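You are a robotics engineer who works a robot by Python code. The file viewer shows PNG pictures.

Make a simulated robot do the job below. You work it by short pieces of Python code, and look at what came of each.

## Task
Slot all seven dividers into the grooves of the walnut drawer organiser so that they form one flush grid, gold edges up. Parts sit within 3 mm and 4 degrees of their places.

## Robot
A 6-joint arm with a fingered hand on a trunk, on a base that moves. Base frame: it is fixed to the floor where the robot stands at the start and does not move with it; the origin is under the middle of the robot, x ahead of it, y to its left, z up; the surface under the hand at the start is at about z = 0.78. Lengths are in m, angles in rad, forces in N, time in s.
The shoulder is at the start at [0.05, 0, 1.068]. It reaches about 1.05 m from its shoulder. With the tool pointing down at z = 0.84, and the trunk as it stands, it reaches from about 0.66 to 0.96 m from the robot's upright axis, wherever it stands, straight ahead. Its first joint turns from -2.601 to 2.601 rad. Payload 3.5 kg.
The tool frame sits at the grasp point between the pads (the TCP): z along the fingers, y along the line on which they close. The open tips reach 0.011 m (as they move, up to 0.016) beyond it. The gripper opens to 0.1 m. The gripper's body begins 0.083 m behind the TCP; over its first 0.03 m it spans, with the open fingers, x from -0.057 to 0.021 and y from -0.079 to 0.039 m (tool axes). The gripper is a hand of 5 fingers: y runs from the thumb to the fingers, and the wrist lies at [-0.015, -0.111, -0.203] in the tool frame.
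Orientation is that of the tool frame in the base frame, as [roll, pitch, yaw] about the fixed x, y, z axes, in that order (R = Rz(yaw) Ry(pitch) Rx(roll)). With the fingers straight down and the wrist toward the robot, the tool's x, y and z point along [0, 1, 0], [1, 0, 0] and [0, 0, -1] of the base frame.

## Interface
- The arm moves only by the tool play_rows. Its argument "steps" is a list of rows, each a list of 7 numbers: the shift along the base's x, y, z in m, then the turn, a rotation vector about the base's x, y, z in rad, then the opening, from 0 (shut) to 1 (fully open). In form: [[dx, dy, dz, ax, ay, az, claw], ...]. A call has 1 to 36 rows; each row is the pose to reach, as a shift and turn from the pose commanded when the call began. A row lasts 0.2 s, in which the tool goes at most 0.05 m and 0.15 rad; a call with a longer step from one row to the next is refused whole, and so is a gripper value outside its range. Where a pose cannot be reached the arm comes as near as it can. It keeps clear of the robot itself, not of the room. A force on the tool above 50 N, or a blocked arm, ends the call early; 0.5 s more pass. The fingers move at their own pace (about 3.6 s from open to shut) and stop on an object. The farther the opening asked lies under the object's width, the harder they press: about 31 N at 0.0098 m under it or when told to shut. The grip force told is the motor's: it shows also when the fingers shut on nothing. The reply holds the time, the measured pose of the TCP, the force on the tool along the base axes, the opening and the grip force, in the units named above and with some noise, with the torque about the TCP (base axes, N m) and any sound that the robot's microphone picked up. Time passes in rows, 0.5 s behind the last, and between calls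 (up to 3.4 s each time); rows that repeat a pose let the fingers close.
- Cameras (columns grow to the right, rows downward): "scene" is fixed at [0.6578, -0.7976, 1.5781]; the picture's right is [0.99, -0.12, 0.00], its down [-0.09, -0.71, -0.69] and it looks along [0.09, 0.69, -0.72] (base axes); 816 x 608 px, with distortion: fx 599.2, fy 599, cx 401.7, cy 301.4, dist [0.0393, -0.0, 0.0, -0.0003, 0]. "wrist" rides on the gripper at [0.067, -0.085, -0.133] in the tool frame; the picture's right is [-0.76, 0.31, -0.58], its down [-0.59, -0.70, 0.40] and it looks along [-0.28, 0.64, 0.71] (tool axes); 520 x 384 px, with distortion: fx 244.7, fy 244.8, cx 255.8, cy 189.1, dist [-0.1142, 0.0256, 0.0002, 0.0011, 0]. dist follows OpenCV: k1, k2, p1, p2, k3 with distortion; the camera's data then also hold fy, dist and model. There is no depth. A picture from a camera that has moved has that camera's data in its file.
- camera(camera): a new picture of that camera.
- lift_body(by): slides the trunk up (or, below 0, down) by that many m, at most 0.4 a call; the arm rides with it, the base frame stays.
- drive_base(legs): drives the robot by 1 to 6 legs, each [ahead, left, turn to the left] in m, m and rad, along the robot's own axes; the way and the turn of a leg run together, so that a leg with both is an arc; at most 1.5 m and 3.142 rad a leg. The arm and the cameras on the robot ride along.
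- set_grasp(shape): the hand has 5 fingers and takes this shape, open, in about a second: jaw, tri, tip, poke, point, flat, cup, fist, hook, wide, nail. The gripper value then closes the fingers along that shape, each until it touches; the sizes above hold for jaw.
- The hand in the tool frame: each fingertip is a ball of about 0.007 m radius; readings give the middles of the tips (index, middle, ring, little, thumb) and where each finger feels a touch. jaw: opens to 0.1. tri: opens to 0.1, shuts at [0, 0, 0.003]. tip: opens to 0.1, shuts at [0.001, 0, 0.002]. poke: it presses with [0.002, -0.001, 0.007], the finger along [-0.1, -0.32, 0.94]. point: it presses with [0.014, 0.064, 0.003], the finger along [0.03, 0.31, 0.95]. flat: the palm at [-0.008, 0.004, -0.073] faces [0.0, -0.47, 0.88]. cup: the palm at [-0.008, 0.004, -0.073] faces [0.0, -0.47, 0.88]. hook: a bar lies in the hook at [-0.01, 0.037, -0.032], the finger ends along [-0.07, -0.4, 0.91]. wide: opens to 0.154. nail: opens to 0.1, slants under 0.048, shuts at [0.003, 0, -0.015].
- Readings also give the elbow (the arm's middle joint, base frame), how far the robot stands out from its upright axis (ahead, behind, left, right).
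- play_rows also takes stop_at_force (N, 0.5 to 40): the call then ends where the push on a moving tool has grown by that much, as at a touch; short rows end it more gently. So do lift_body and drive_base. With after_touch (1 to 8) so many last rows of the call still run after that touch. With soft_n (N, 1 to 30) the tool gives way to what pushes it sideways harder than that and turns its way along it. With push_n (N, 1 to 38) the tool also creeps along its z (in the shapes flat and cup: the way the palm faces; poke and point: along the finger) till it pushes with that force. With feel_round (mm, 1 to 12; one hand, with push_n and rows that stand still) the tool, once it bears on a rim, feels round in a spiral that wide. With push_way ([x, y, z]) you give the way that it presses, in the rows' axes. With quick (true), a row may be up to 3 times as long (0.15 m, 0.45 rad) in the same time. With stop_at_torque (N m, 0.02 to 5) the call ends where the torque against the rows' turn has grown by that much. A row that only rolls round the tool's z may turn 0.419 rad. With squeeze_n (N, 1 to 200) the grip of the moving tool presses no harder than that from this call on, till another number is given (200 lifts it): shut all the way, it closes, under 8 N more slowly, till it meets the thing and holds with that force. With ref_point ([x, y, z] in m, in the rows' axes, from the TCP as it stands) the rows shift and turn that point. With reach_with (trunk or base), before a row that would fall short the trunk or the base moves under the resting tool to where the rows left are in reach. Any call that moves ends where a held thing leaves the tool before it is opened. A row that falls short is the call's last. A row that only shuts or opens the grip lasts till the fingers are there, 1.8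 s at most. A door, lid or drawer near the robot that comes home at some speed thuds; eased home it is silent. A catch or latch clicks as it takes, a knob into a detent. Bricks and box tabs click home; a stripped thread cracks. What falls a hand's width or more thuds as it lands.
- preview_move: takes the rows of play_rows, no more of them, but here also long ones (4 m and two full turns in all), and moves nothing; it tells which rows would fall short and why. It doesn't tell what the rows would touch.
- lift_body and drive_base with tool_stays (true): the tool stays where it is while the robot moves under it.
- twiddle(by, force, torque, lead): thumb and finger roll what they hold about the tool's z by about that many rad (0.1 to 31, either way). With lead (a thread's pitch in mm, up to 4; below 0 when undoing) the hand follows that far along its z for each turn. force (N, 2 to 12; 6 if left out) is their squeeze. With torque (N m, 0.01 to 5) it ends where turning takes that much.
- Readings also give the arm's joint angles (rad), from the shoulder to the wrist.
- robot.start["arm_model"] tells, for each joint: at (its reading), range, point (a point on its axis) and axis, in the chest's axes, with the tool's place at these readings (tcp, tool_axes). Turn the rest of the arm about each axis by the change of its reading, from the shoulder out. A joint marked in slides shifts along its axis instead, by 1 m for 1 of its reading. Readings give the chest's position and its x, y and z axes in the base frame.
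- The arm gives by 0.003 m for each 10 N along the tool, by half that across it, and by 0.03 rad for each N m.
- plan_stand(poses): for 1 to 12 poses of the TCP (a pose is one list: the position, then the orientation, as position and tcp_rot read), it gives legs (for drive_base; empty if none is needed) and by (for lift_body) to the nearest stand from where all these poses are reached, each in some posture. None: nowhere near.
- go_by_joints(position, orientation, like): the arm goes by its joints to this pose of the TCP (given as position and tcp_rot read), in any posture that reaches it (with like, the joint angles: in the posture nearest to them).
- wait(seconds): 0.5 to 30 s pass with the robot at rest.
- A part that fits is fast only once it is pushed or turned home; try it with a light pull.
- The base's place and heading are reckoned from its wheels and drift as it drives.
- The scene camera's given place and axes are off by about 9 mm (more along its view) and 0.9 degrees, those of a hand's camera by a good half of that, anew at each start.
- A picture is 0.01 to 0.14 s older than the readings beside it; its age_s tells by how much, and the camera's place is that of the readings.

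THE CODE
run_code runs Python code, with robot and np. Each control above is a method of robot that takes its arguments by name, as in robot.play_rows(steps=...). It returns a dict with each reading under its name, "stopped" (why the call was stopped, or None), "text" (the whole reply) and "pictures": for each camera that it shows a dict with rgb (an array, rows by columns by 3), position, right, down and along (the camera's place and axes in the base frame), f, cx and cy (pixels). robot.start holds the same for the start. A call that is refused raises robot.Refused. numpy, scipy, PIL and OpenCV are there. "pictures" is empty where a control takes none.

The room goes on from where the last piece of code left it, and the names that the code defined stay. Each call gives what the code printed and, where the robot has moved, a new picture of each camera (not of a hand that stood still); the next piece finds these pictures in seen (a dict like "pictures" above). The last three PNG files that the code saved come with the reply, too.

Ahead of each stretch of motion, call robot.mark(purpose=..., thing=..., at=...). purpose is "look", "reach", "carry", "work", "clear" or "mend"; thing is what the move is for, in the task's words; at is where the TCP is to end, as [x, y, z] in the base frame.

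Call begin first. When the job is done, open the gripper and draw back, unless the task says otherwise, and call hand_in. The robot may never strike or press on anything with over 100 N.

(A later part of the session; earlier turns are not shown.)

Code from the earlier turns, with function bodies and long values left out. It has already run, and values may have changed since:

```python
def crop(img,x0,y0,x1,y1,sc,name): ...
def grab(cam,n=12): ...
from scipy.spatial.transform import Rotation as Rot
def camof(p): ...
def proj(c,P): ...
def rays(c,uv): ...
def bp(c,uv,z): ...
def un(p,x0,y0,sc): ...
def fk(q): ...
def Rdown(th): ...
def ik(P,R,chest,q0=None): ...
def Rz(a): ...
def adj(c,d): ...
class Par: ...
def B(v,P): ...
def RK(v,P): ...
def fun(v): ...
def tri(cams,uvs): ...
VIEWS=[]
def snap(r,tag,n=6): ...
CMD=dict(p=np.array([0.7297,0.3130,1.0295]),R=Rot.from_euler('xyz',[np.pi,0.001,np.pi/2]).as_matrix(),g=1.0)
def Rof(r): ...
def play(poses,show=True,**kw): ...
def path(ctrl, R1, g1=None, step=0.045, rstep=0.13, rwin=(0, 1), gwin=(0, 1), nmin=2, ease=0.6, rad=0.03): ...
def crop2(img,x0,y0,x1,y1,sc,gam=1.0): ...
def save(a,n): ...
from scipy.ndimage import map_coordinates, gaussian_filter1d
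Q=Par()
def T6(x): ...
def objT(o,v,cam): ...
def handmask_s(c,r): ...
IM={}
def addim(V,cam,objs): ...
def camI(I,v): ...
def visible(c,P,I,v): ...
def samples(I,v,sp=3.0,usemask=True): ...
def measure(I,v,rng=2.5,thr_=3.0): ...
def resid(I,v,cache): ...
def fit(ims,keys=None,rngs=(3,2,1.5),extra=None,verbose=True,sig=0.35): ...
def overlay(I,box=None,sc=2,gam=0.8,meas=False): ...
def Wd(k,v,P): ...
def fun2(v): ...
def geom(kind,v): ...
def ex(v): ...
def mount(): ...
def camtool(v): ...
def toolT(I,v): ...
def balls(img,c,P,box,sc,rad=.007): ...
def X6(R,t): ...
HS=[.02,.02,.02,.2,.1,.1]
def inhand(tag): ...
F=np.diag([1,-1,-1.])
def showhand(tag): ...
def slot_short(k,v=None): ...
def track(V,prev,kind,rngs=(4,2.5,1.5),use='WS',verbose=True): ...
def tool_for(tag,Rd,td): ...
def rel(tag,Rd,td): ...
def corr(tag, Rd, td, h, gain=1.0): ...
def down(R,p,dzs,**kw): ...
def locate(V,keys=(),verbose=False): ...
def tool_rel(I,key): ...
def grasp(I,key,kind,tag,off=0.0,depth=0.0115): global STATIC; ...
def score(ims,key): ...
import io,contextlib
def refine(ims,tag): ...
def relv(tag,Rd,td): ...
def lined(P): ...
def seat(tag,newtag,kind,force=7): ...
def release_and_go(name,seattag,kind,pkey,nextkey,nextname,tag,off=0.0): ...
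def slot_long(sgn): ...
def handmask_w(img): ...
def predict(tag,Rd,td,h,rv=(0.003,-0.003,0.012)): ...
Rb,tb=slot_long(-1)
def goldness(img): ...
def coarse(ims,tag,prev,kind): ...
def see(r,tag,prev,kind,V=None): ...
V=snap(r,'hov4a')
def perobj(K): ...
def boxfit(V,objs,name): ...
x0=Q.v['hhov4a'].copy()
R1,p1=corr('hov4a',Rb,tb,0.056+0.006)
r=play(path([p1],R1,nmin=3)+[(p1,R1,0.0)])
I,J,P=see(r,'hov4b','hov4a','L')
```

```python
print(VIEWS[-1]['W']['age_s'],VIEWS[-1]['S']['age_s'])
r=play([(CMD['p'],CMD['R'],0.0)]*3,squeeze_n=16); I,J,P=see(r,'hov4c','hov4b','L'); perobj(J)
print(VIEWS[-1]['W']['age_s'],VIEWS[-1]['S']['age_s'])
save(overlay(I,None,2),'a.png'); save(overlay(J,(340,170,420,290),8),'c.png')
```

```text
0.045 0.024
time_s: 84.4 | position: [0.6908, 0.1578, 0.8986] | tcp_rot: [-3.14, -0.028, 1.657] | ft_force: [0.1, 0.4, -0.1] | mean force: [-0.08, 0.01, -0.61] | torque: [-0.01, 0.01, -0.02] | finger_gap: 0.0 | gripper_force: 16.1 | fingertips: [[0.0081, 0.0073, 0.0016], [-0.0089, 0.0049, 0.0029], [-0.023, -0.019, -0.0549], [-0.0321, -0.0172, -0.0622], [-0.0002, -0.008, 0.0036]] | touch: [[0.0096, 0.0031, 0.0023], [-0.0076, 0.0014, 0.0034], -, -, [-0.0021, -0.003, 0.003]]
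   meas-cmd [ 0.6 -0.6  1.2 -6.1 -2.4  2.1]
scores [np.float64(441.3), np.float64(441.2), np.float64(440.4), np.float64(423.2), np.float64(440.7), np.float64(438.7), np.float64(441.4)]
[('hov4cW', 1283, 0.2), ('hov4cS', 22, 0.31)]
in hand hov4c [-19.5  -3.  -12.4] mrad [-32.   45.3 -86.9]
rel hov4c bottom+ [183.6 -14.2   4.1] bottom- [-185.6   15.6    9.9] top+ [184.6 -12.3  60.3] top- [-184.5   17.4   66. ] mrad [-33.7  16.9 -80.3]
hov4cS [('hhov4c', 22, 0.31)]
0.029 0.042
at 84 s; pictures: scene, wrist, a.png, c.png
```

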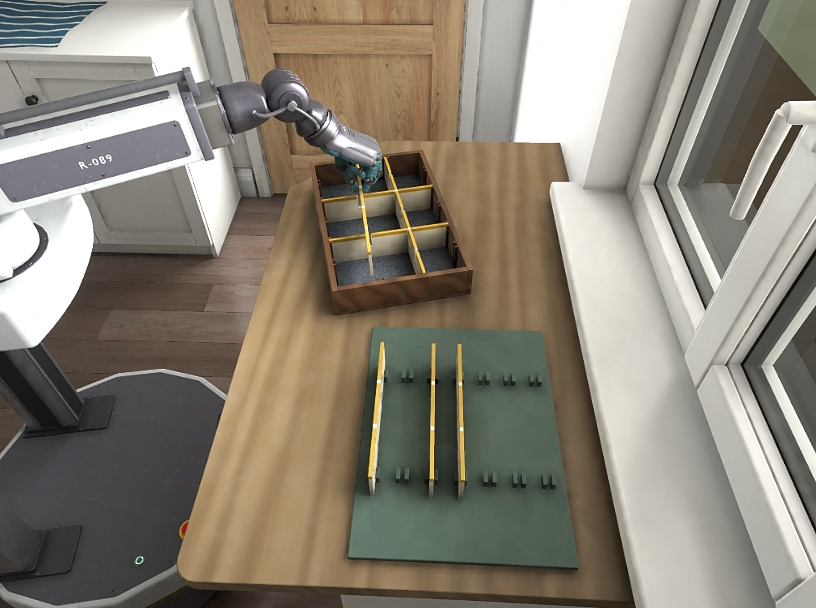

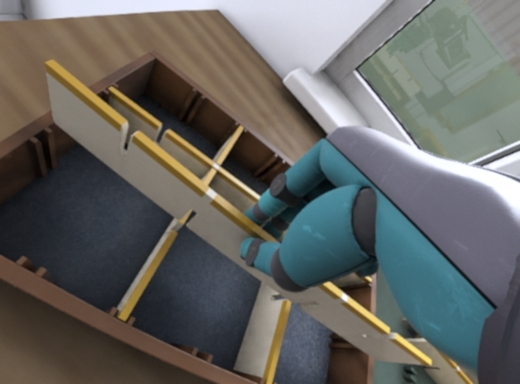

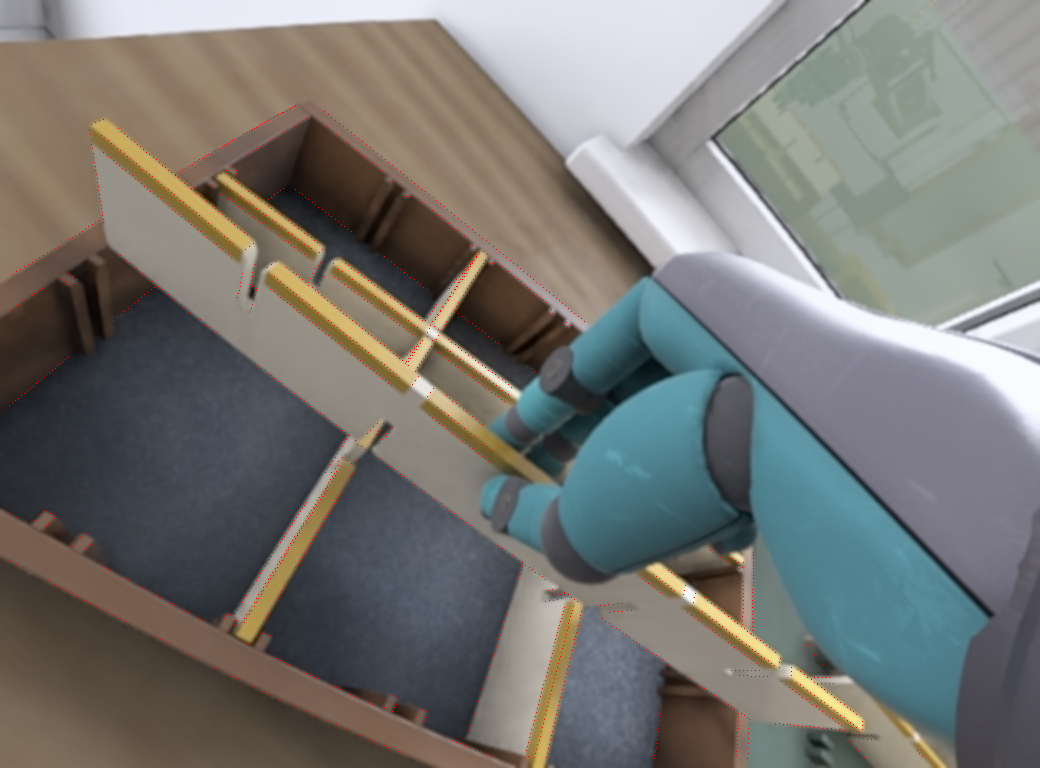

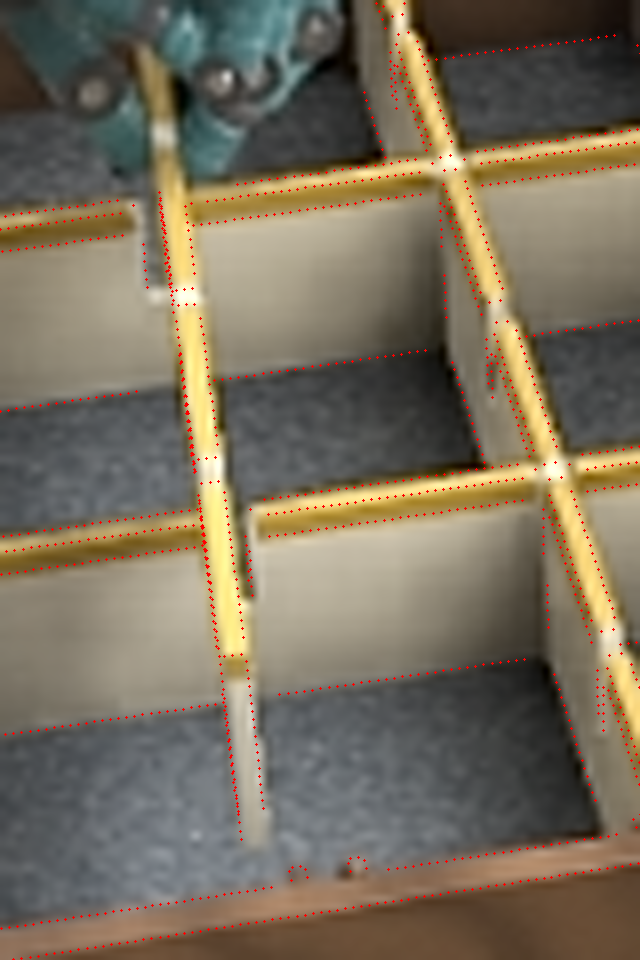

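```python
import inspect
def coarse(ims,tag,prev,kind):
    from scipy.optimize import differential_evolution
    R,t=toolT(ims[0],Q.v); Rh,th=inhand(prev); l=Q.v['dd'][1 if kind=='L' else 0]; h=Q.v['dd'][2]; xs=np.linspace(-l+.001,l-.001,90)
    data=[]
    for K in ims:
        c=camI(K,Q.v); sg=np.sign(((c['t']-(R@th+t))@(R@Rh))[1])
        rows=[(0,0,1),(sg*h,-.0033,1),(sg*h,-.011,-1),(-sg*(h+.002),.002,-1)]
        Pn=np.array([[x,y,z] for y,z,w_ in rows for x in xs]+[[e*(l+d),0,0] for e in(1,-1) for d in(-.002,-.001,.001,.002,.003)])
        wn=np.array([w_ for y,z,w_ in rows for x in xs]+[3,3,-2,-2,-2]*2,float)
        data.append((c,goldness(K['img']),K['mask'],Pn,wn))
    def pose(x): return R@F@Rot.from_rotvec(x[3:]).as_matrix(),R@(th+x[:3])+t
    def f(x):
        Rd,td=pose(x); s_=0
        for c,G,M,Pn,wn in data:
            u=proj(c,Pn@Rd.T+td); g=map_coordinates(G,[u[:,1],u[:,0]],order=1); m=map_coordinates(M,[u[:,1],u[:,0]],order=0)
            s_+=(g*wn*(m==0)).sum()
        return -s_+2*((x[:3]/[.002,.002,.001])**2).sum()+(x[3]/.04)**2
    o=differential_evolution(f,[(-.004,.004),(-.005,.005),(-.002,.003),(-.08,.08),(-.1,.1),(-.16,.12)],seed=1,popsize=15,maxiter=60,tol=1e-3,polish=False)
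    Q.v['h'+tag]=X6(*pose(o.x)); return o
r=robot.wait(seconds=0.5); print(r['time_s'],r['fingertips'],r['touch'],r['gripper_force'],r['finger_gap'])
I,J,P=see(r,'hov4d','hov4c','L'); perobj(J); print(VIEWS[-1]['W']['age_s'],VIEWS[-1]['S']['age_s'])
save(np.hstack([crop2(IM[k+'W']['img'],220,170,320,290,4,.7) for k in('hov3','hov4','hov4d')]),'a.png'); save(overlay(J,(340,170,420,290),8),'c.png')
```

```text
84.9 [[0.0092, 0.0087, 0.0018], [-0.0112, 0.0049, 0.0025], [-0.023, -0.019, -0.0549], [-0.0321, -0.0172, -0.0622], [0.0006, -0.0074, 0.0027]] [[0.0093, 0.004, 0.0036], [-0.0096, 0.0004, 0.0028], None, None, [-0.0008, -0.003, 0.0032]] 15.7 0.0
scores [np.float64(432.2), np.float64(432.3), np.float64(432.7), np.float64(431.9), np.float64(432.5), np.float64(401.8), np.float64(432.5)]
[('hov4dW', 1236, 0.19), ('hov4dS', 34, 0.1)]
in hand hov4d [-18.7  -4.5 -11.7] mrad [ -44.1   33.7 -170.1]
rel hov4d bottom+ [183.  -28.7   6.1] bottom- [-182.4   31.9    6.6] top+ [183.5 -26.2  62.3] top- [-181.9   34.4   62.7] mrad [ -44.8    4.9 -164.2]
hov4dS [('hhov4d', 34, 0.1)]
0.04 0.019
at 85 s; pictures: scene, wrist, a.png, c.png
```

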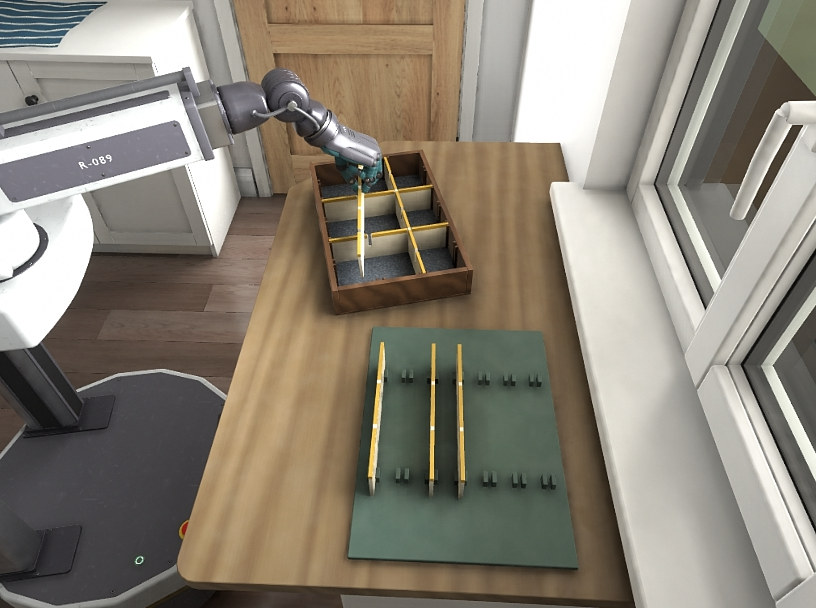

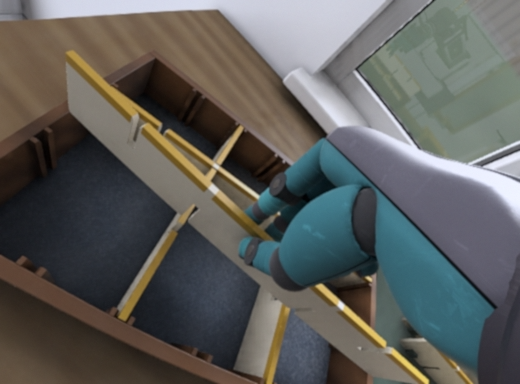

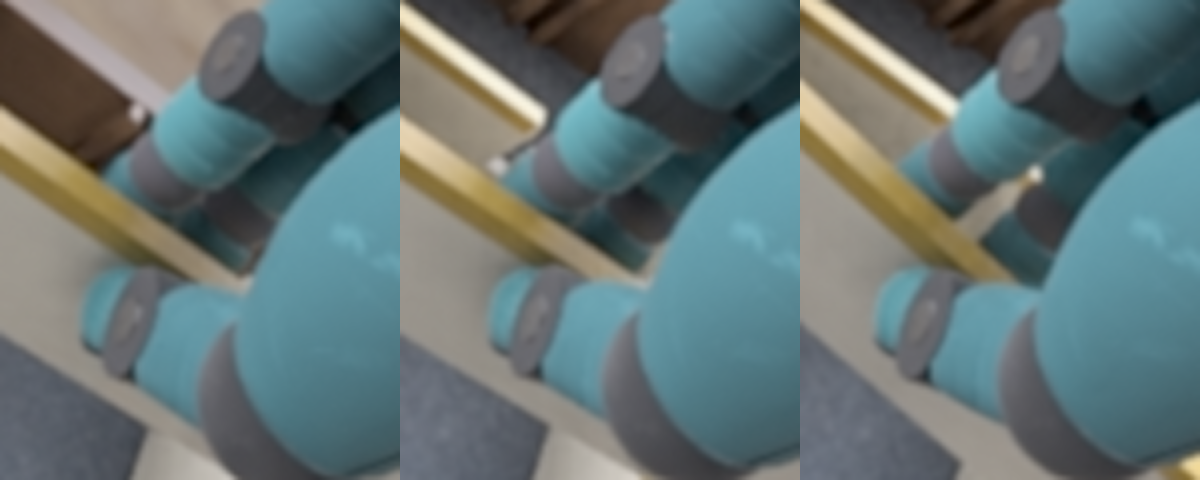

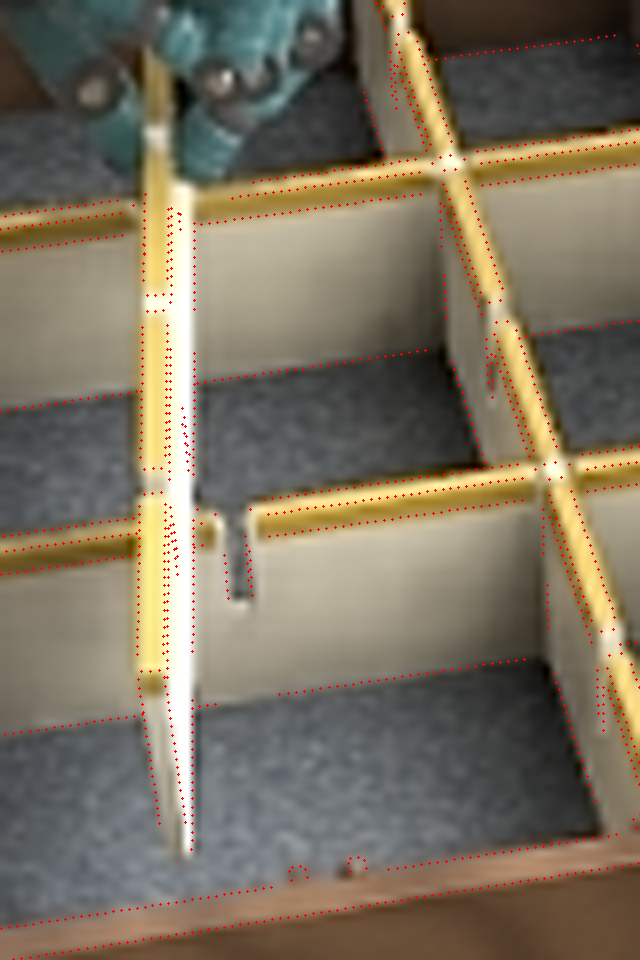

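```python
def spin(tag):
    I,J=IM[tag+'W'],IM[tag+'S']; k='h'+tag; x0=Q.v[k].copy(); m0=Q.m[k].copy(); n0=Q.v['n'+tag+'W'].copy()
    with contextlib.redirect_stdout(io.StringIO()):
        fit([I],[k,'n'+tag+'W'],rngs=(1.5,),verbose=False); xw=Q.v[k].copy()
        Q.m[k]=xw.copy(); Q.s[k]=np.array([.0001,.0001,.0001,.002,.002,.03]); fit([J],[k],rngs=(2,1.5),verbose=False); xs=Q.v[k].copy()
    Q.v[k]=x0; Q.m[k]=m0; Q.s[k]=np.array(HS); Q.v['n'+tag+'W']=n0
    dt=I['V']['W']['age_s']-I['V']['S']['age_s']; print(tag,'yaw scene-wrist mrad',round((xs[5]-xw[5])*1000,1),'dt',round(dt,3))
for tg in('lift3','hov3','hov3b','hov3c','in3','hov4a','hov4b','hov4c','hov4d'): spin(tg)
save(np.hstack([crop2(IM[k+'S']['img'],x,150,x+50,205,9,.7) for k,x in(('hov3',378),('hov4',340),('hov4d',340))]),'a.png')
```

```text
lift3 yaw scene-wrist mrad 1.8 dt 0.02
hov3 yaw scene-wrist mrad 1.0 dt -0.013
hov3b yaw scene-wrist mrad 0.9 dt -0.013
hov3c yaw scene-wrist mrad 1.1 dt 0.02
in3 yaw scene-wrist mrad -0.7 dt 0.02
hov4a yaw scene-wrist mrad -12.7 dt -0.013
hov4b yaw scene-wrist mrad 2.8 dt 0.021
hov4c yaw scene-wrist mrad 4.6 dt -0.013
hov4d yaw scene-wrist mrad 1.3 dt 0.021
at 85 s; pictures: a.png
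```

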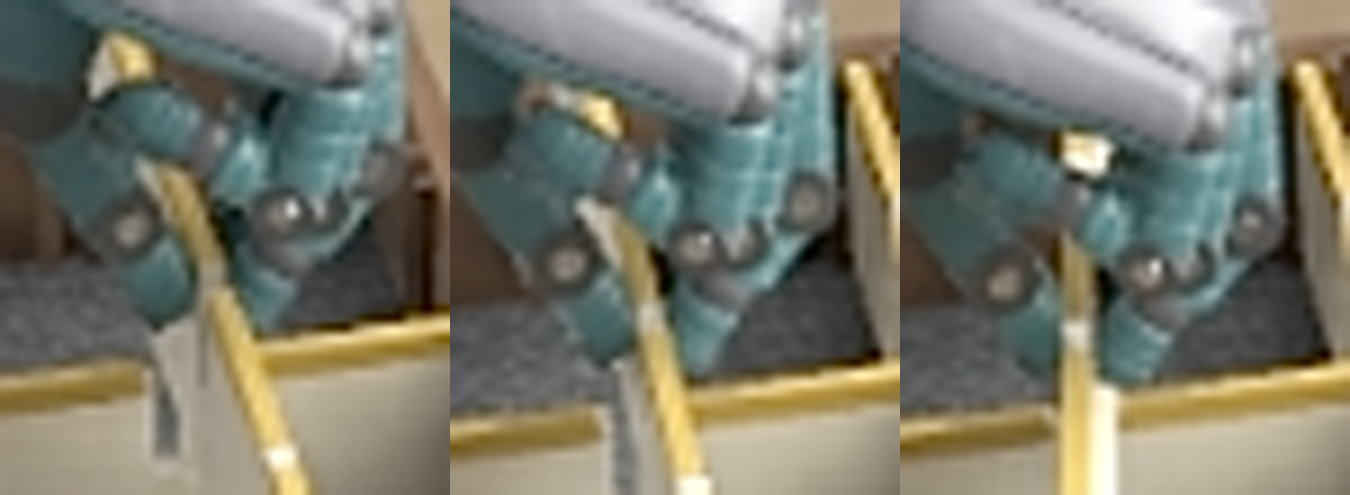

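```python
src_c=coarse
def coarse(ims,tag,prev,kind):
    from scipy.optimize import differential_evolution
    R,t=toolT(ims[0],Q.v); Rh,th=inhand(prev); l=Q.v['dd'][1 if kind=='L' else 0]; h=Q.v['dd'][2]; xs=np.linspace(-l+.001,l-.001,90)
    rv0=Rot.from_matrix(F@Rh).as_rotvec(); th0=Rh.T@th
    data=[]
    for K in ims:
        c=camI(K,Q.v); sg=np.sign(((c['t']-(R@th+t))@(R@Rh))[1])
        rows=[(0,0,1),(sg*h,-.0033,1),(sg*h,-.011,-1),(-sg*(h+.002),.002,-1)]
        Pn=np.array([[x,y,z] for y,z,w_ in rows for x in xs]+[[e*(l+d),0,0] for e in(1,-1) for d in(-.002,-.001,.001,.002,.003)])
        wn=np.array([w_ for y,z,w_ in rows for x in xs]+[3,3,-2,-2,-2]*2,float)
        data.append((c,goldness(K['img']),K['mask'],Pn,wn))
    def pose(x): Rn=F@Rot.from_rotvec(x[3:]).as_matrix(); return R@Rn,R@(Rn@th0+x[:3])+t
    def f(x):
        Rd,td=pose(x); s_=0
        for c,G,M,Pn,wn in data:
            u=proj(c,Pn@Rd.T+td); g=map_coordinates(G,[u[:,1],u[:,0]],order=1); m=map_coordinates(M,[u[:,1],u[:,0]],order=0)
            s_+=(g*wn*(m==0)).sum()
        return -s_+2*((x[:3]/[.002,.002,.001])**2).sum()+(x[3]/.04)**2
    best=None
    for sd in(1,2):
        o=differential_evolution(f,[(-.004,.004),(-.004,.004),(-.002,.003),(-.1,.1),(-.1,.1),(min(rv0[2]-.14,-.1),max(rv0[2]+.12,.1))],x0=np.r_[0,0,0,np.clip(rv0[:2],-.09,.09),rv0[2]],seed=sd,popsize=14,maxiter=50,tol=1e-3,polish=False)
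        if best is None or o.fun<best.fun: best=o
    Q.v['h'+tag]=X6(*pose(best.x)); return best
robot.mark(purpose="mend",thing="second long divider, turned in the fingers",at=list(CMD['p']))
R1,p1=corr('hov4d',Rb,tb,0.056+0.006)
r=play(path([p1],R1,nmin=4)); I,J,P=see(r,'hov4e','hov4d','L'); spin('hov4e')
save(overlay(I,None,2),'a.png'); save(overlay(J,(340,170,420,290),8),'c.png')
```

```text
time_s: 86.0 | position: [0.6921, 0.1575, 0.8975] | tcp_rot: [-3.094, -0.041, 1.818] | ft_force: [-1.0, -0.1, -1.0] | torque: [0.0, -0.01, -0.03] | finger_gap: 0.0 | gripper_force: 15.9 | fingertips: [[0.0095, 0.0084, 0.0033], [-0.0116, 0.0041, 0.0027], [-0.023, -0.019, -0.0549], [-0.0321, -0.0172, -0.0622], [0.0006, -0.0074, 0.0027]] | touch: [[0.0102, 0.0045, 0.0031], [-0.0097, 0.0002, 0.0035], -, -, [-0.0007, -0.0027, 0.0029]]
   meas-cmd [ 1.5 -0.6  0.6 -1.9 -0.5  0.6]
scores [np.float64(438.3), np.float64(438.6), np.float64(438.6), np.float64(438.2), np.float64(438.1), np.float64(436.4), np.float64(437.2)]
[('hov4eW', 1182, 0.1), ('hov4eS', 39, 0.2)]
in hand hov4e [-18.6  -5.  -10.8] mrad [ -24.4    2.2 -207. ]
rel hov4e bottom+ [186.4  -5.2  10.7] bottom- [-183.5    9.7   -1. ] top+ [184.6  -6.7  66.8] top- [-185.4    8.2   55.1] mrad [ 27.2 -32.2 -39.9]
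hov4e yaw scene-wrist mrad 1.5 dt 0.021
at 86 s; pictures: scene, wrist, a.png, c.png
```

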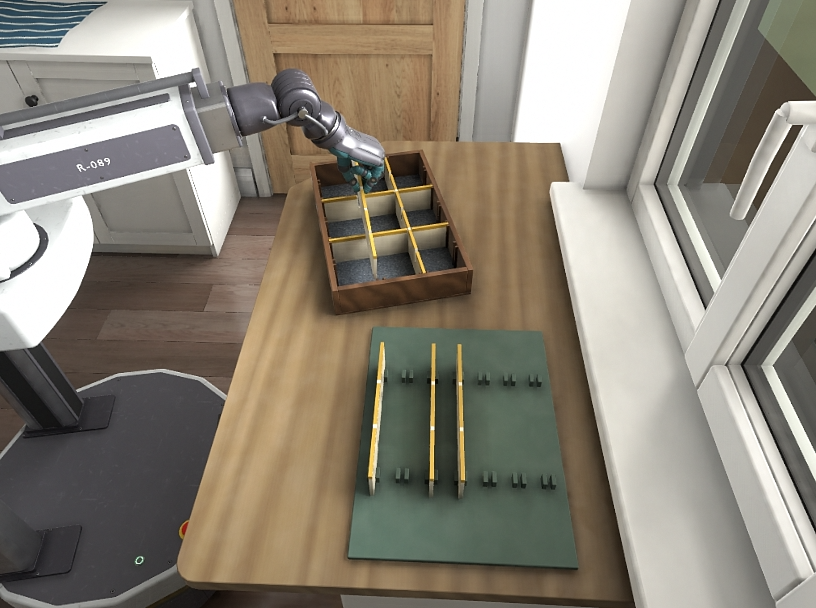

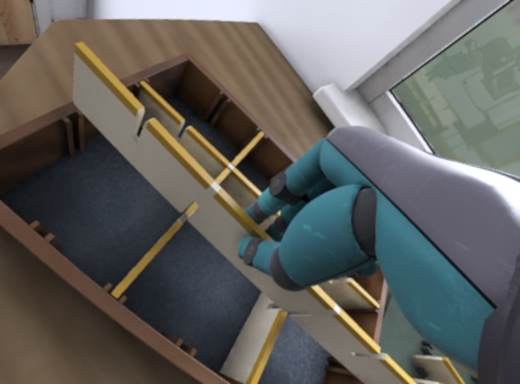

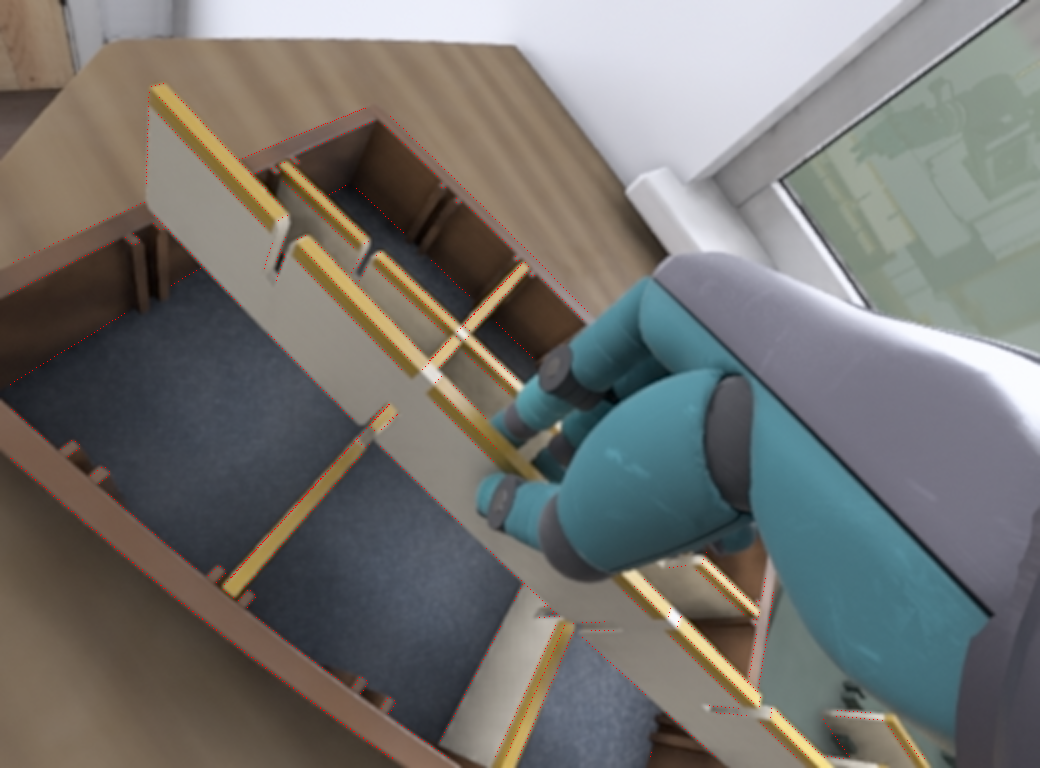

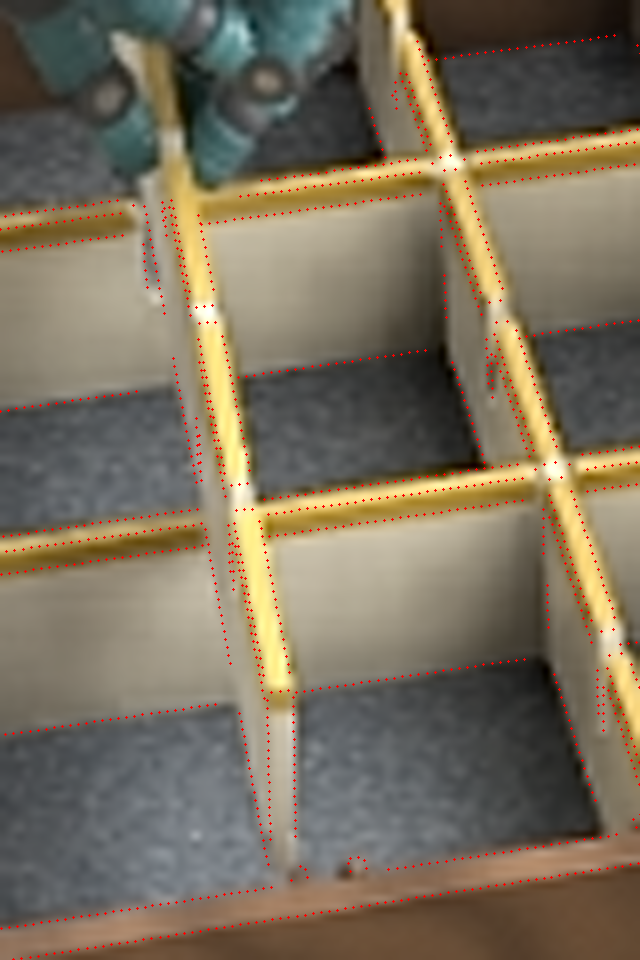

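```python
def Ry(a): return Rot.from_rotvec([0,a,0]).as_matrix()
Rd_,td_=T6(Q.v['hhov4e'])
Ra,pa=corr('hov4e',Rd_@Ry(0.014),td_,0.0015)
R1,p1=corr('hov4e',Rb@Rz(-0.005)@Ry(-0.016),tb,0.056+0.0065)
r=play([(pa,Ra,0.0),(p1,R1,0.0)]); I,J,P=see(r,'hov4f','hov4e','L'); spin('hov4f')
save(overlay(I,None,2),'a.png'); save(overlay(J,(340,170,420,290),8),'c.png')
```

```text
time_s: 86.8 | position: [0.6926, 0.1573, 0.8988] | tcp_rot: [-3.119, -0.019, 1.849] | ft_force: [0.3, -0.6, -0.2] | torque: [0.02, 0.01, -0.02] | finger_gap: 0.0 | gripper_force: 16.2 | fingertips: [[0.0088, 0.0083, 0.0019], [-0.0108, 0.0057, 0.0039], [-0.023, -0.019, -0.0549], [-0.0321, -0.0172, -0.0622], [0.0006, -0.0074, 0.0027]] | touch: [[0.0102, 0.0043, 0.0025], [-0.0112, 0.0002, 0.0034], -, -, [-0.0005, -0.0027, 0.0034]]
   meas-cmd [ 1.7 -1.1  0.7 -2.5 -1.7 -3.9]
scores [np.float64(455.6), np.float64(456.6), np.float64(456.5), np.float64(454.3), np.float64(455.9), np.float64(454.6), np.float64(455.1)]
[('hov4fW', 1305, 0.2), ('hov4fS', 43, 0.2)]
in hand hov4f [-19.1  -4.3 -10.6] mrad [ -27.7  -12.7 -170.8]
rel hov4f bottom+ [187.    4.   11.1] bottom- [-183.2   -6.8   -0.1] top+ [185.2   4.3  67.3] top- [-184.9   -6.4   56.1] mrad [ -7.2 -30.4  28.8]
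hov4f yaw scene-wrist mrad 3.0 dt 0.021
at 87 s; pictures: scene, wrist, a.png, c.png
```

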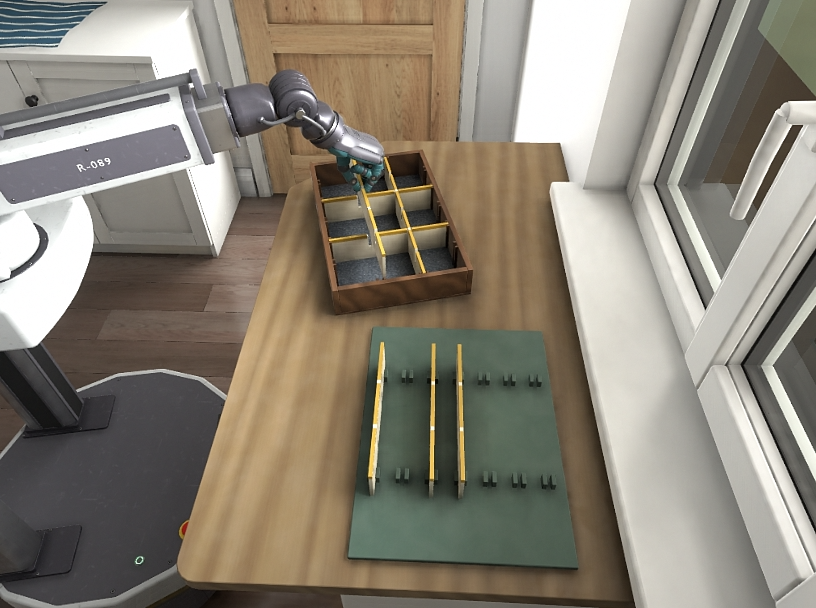

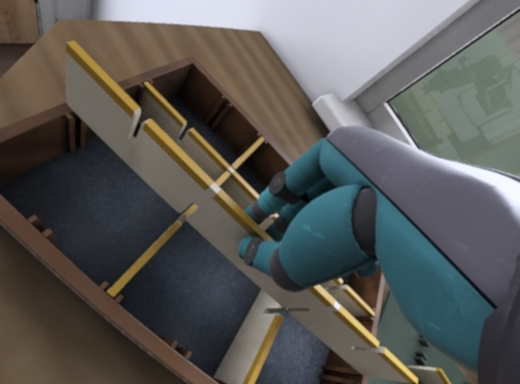

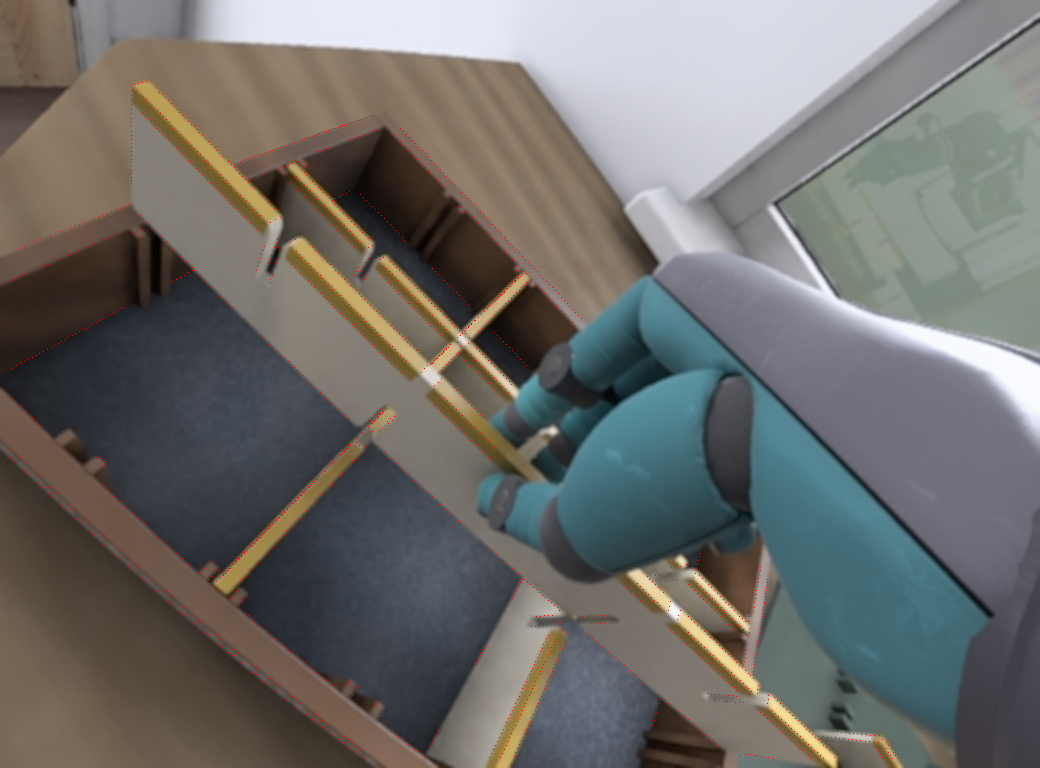

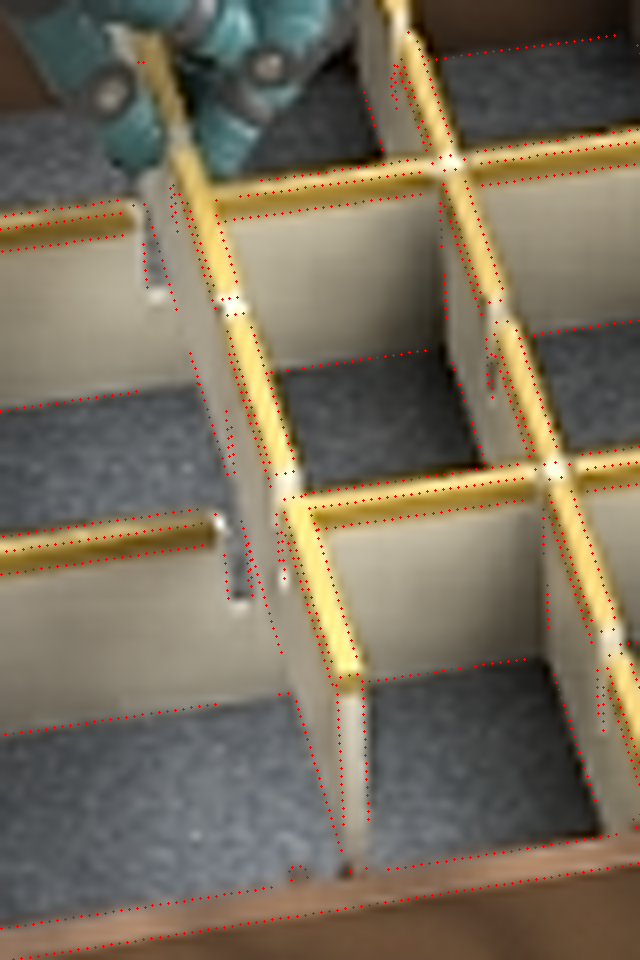

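```python
R1,p1=corr('hov4f',Rb@Rz(-0.005)@Ry(-0.016),tb+Rb@[0.0002,0,0],0.056+0.0048)
r=play([(p1,R1,0.0)]); I,J,P=see(r,'hov4g','hov4f','L'); spin('hov4g')
save(overlay(I,None,2),'a.png'); save(overlay(J,(340,170,420,290),8),'c.png')
```

```text
time_s: 87.4 | position: [0.6903, 0.1563, 0.8967] | tcp_rot: [-3.115, -0.009, 1.822] | ft_force: [-0.2, -0.1, -1.3] | torque: [0.01, 0.01, 0.0] | finger_gap: 0.0 | gripper_force: 15.8 | fingertips: [[0.0075, 0.0067, 0.0013], [-0.0133, 0.0034, 0.0027], [-0.023, -0.019, -0.0549], [-0.0321, -0.0172, -0.0622], [-0.0006, -0.009, 0.004]] | touch: [[0.009, 0.0029, 0.0021], [-0.0122, -0.0001, 0.003], -, -, [-0.0011, -0.0041, 0.003]]
   meas-cmd [-0.2 -1.9 -0.2  1.6 -6.8  3. ]
scores [np.float64(463.7), np.float64(462.3), np.float64(462.7), np.float64(462.1), np.float64(462.7), np.float64(463.5), np.float64(463.3)]
[('hov4gW', 1320, 0.2), ('hov4gS', 38, 0.11)]
in hand hov4g [-20.1  -4.5 -10.8] mrad [ -42.5   -4.4 -151.1]
rel hov4g bottom+ [185.    3.2   6.4] bottom- [-185.4   -4.1    2. ] top+ [184.3   4.4  62.6] top- [-186.1   -2.9   58.2] mrad [-21.3 -12.   19.7]
hov4g yaw scene-wrist mrad 1.2 dt 0.02
at 87 s; pictures: scene, wrist, a.png, c.png
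```

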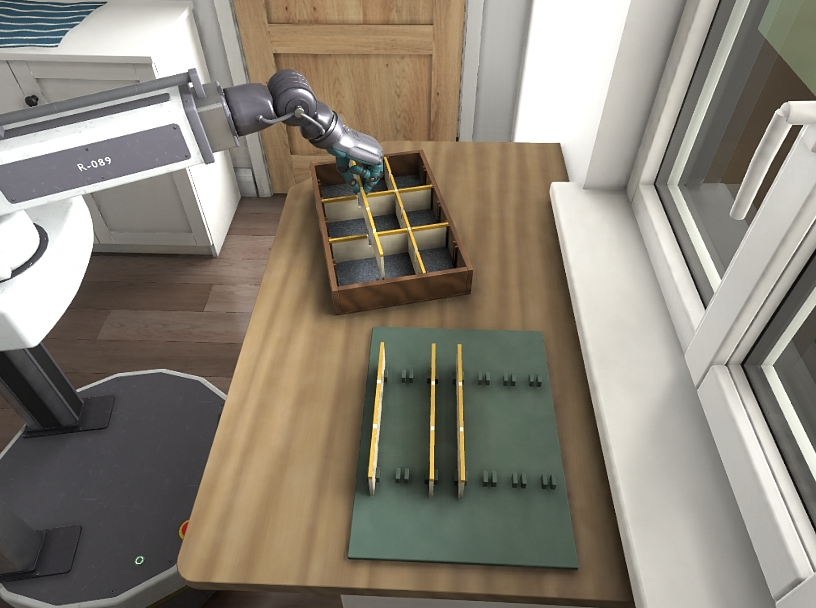

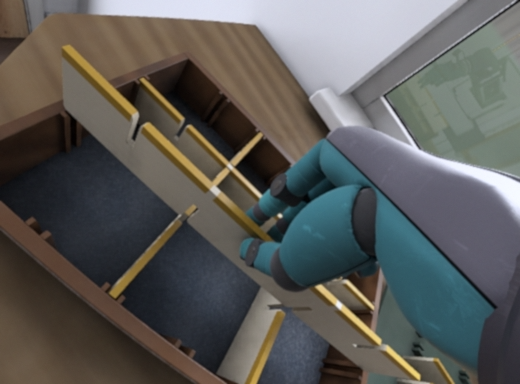

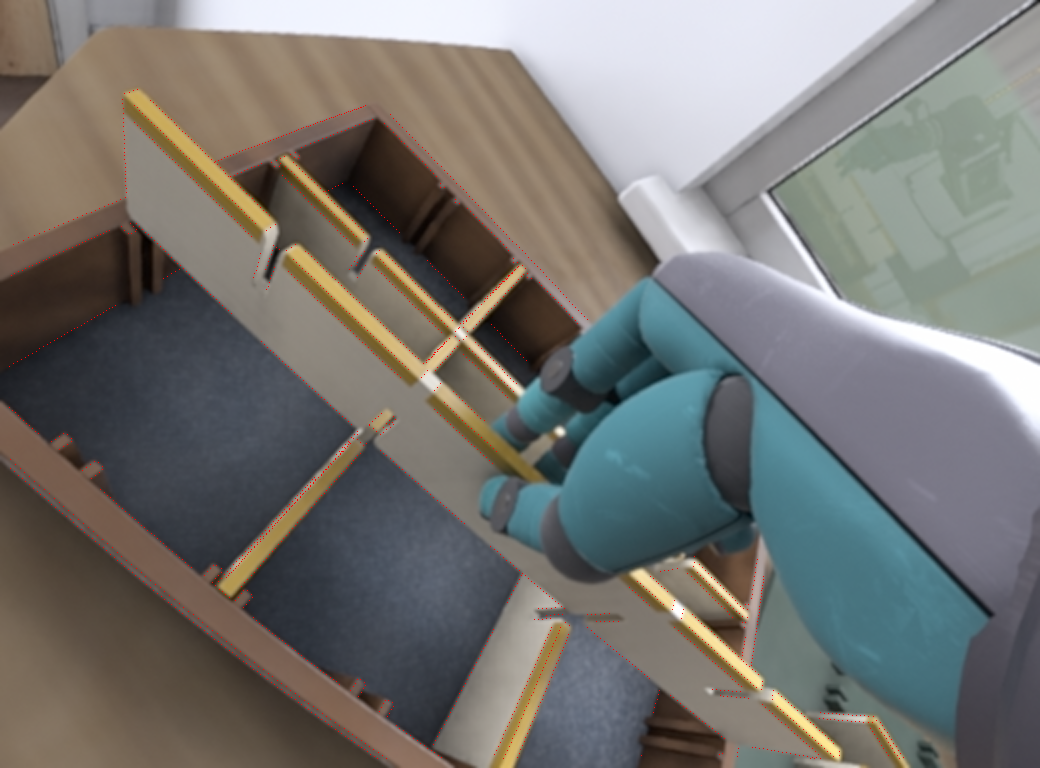

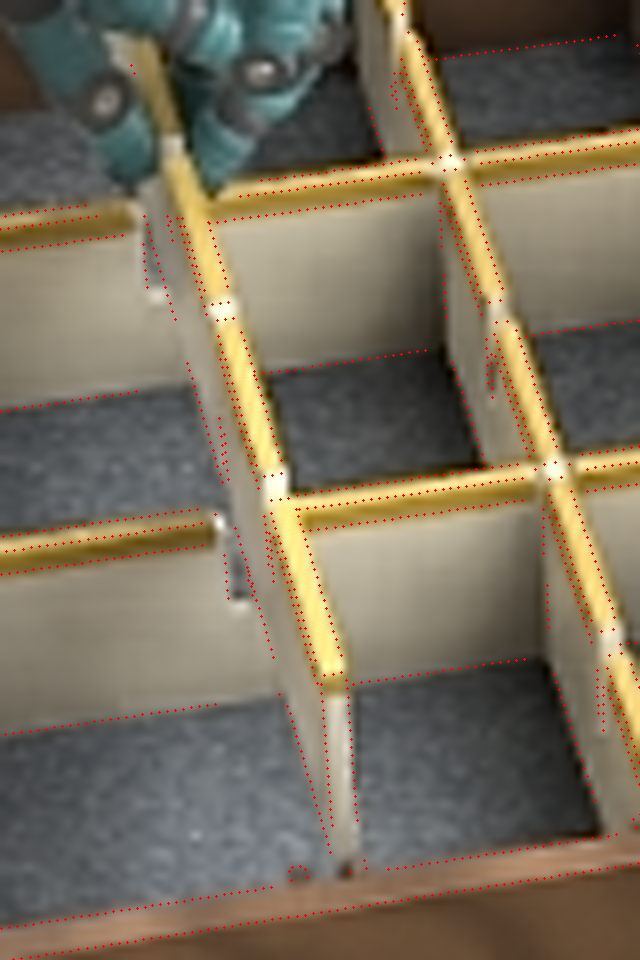

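```python
robot.mark(purpose="carry",thing="second long divider",at=list(tb+Rb@[0.02,0,-0.011]))
R1,p1=corr('hov4g',Rb@Ry(-0.012)@Rot.from_rotvec([-0.008,0,0]).as_matrix(),tb+Rb@[-0.0003,0.0004,0],0.056+0.0042)
r=down(R1,p1,[0,.001,.004,.008,.011],stop_at_force=3.5); I,J,P=see(r,'in4','hov4g','L')
save(overlay(I,None,2),'a.png'); save(overlay(J,(340,170,420,290),8),'c.png')
```

```text
time_s: 88.9 | position: [0.6903, 0.1586, 0.8876] | tcp_rot: [-3.101, -0.012, 1.803] | ft_force: [-0.2, 0.2, -0.1] | torque: [0.02, 0.0, 0.04] | finger_gap: 0.0 | gripper_force: 16.7 | fingertips: [[0.008, 0.0084, 0.0019], [-0.0133, 0.0034, 0.0027], [-0.023, -0.019, -0.0549], [-0.0321, -0.0172, -0.0622], [-0.0012, -0.0093, 0.0036]] | touch: [[0.0083, 0.0029, 0.0035], [-0.012, -0.0003, 0.0025], -, -, [-0.0028, -0.0039, 0.0031]]
   meas-cmd [-0.8 -0.2  1.9  2.  -5.9  3.8]
scores [np.float64(467.7), np.float64(468.9), np.float64(468.0), np.float64(452.6), np.float64(468.1), np.float64(467.6), np.float64(468.8)]
[('in4W', 1224, 0.2), ('in4S', 37, 0.1)]
in hand in4 [-20.2  -4.6 -10.9] mrad [ -44.9   -3.7 -151. ]
rel in4 bottom+ [186.    0.7  -3.6] bottom- [-184.4   -0.2   -9. ] top+ [185.2   1.   52.6] top- [-185.2    0.1   47.1] mrad [ -4.9 -14.8   2.4]
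at 89 s; pictures: scene, wrist, a.png, c.png
```

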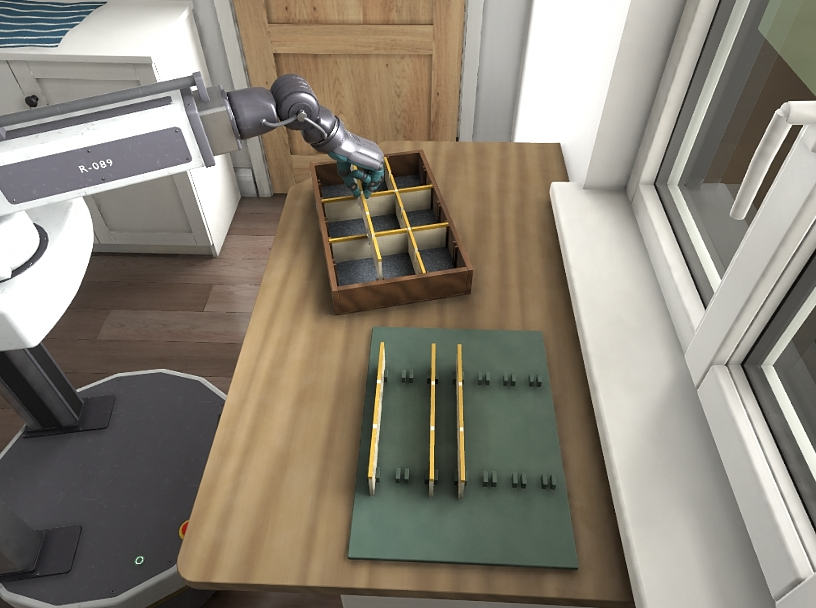

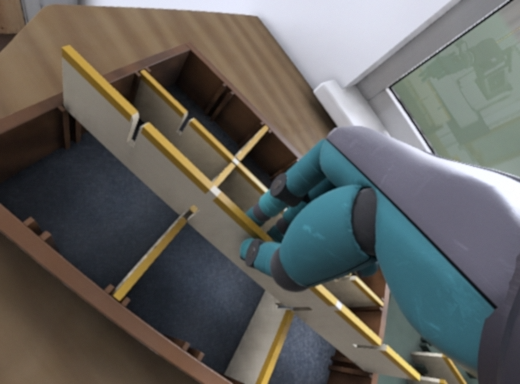

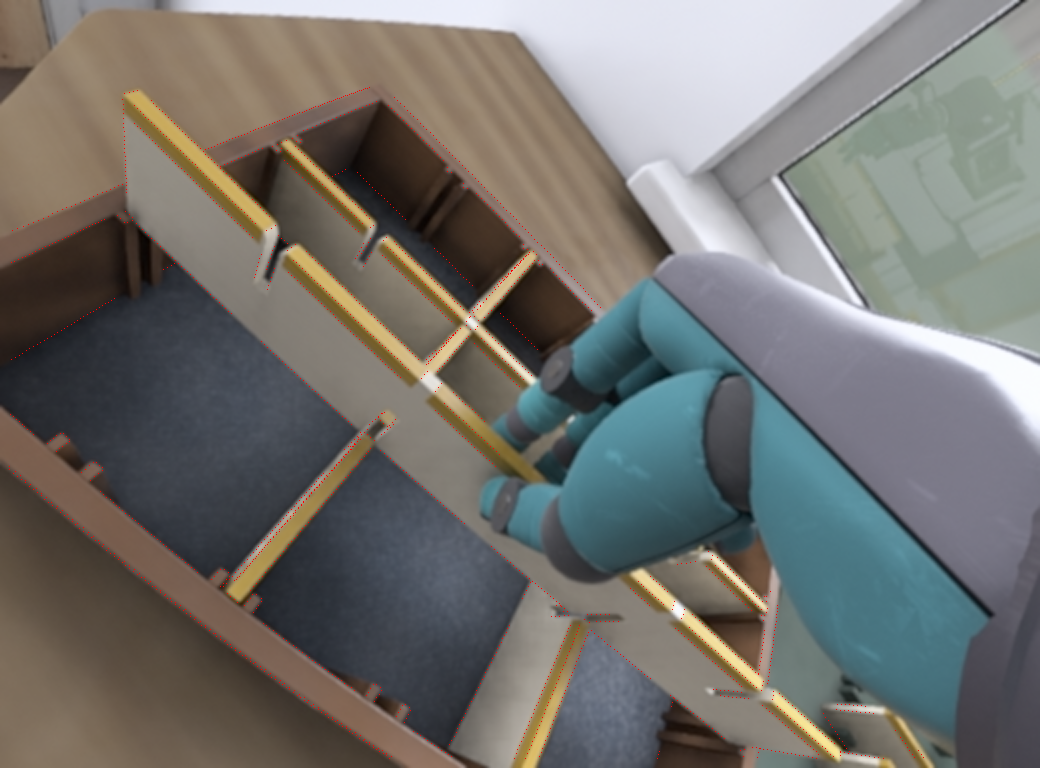

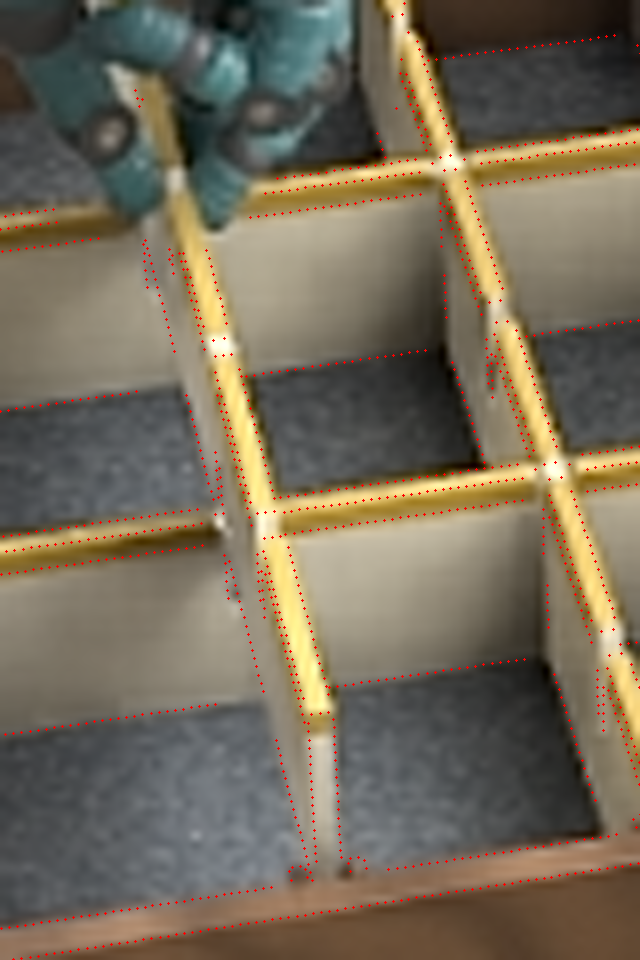

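```python
def seat(tag,newtag,kind,force=7,gain=0.5):
    R1,p1=corr(tag,Rb,tb,0.0,gain=gain); h=CMD['p'][2]-p1[2]
    dz=[-d for d in np.arange(h-0.004,0.007,-0.005)]+[-.005,-.002,0.0,0.0007,0.0012]
    r=down(R1,p1,dz,stop_at_force=force); return (r,)+see(r,newtag,tag,kind)
r,I,J,P=seat('in4','seat4','L',gain=0.85)
save(overlay(I,None,2),'a.png')
```

```text
time_s: 91.8 | position: [0.6919, 0.1591, 0.8352] | tcp_rot: [-3.086, -0.004, 1.797] | ft_force: [-0.2, 0.8, 3.1] | torque: [0.04, 0.02, -0.06] | finger_gap: 0.0 | gripper_force: 16.5 | fingertips: [[0.0071, 0.0071, 0.002], [-0.0126, 0.0038, 0.0014], [-0.023, -0.019, -0.0549], [-0.0321, -0.0172, -0.0622], [-0.0024, -0.0089, 0.0038]] | touch: [[0.0082, 0.0024, 0.0019], [-0.0119, -0.0006, 0.0025], -, -, [-0.0024, -0.0038, 0.0034]]
   meas-cmd [ 0.4  0.4  0.9  3.8  3.8 -0. ]
scores [np.float64(423.5), np.float64(425.1), np.float64(425.7), np.float64(371.9), np.float64(425.2), np.float64(370.4), np.float64(423.6)]
[('seat4W', 1315, 0.11), ('seat4S', 24, 0.2)]
in hand seat4 [-20.4  -5.3 -11.3] mrad [ -58.4   -1.5 -144.9]
rel seat4 bottom+ [184.9   0.1 -55.8] bottom- [-185.5   -1.4  -57.3] top+ [184.7   0.4   0.4] top- [-185.8   -1.1   -1.1] mrad [-5.9 -4.2  4. ]
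at 92 s; pictures: scene, wrist, a.png
```

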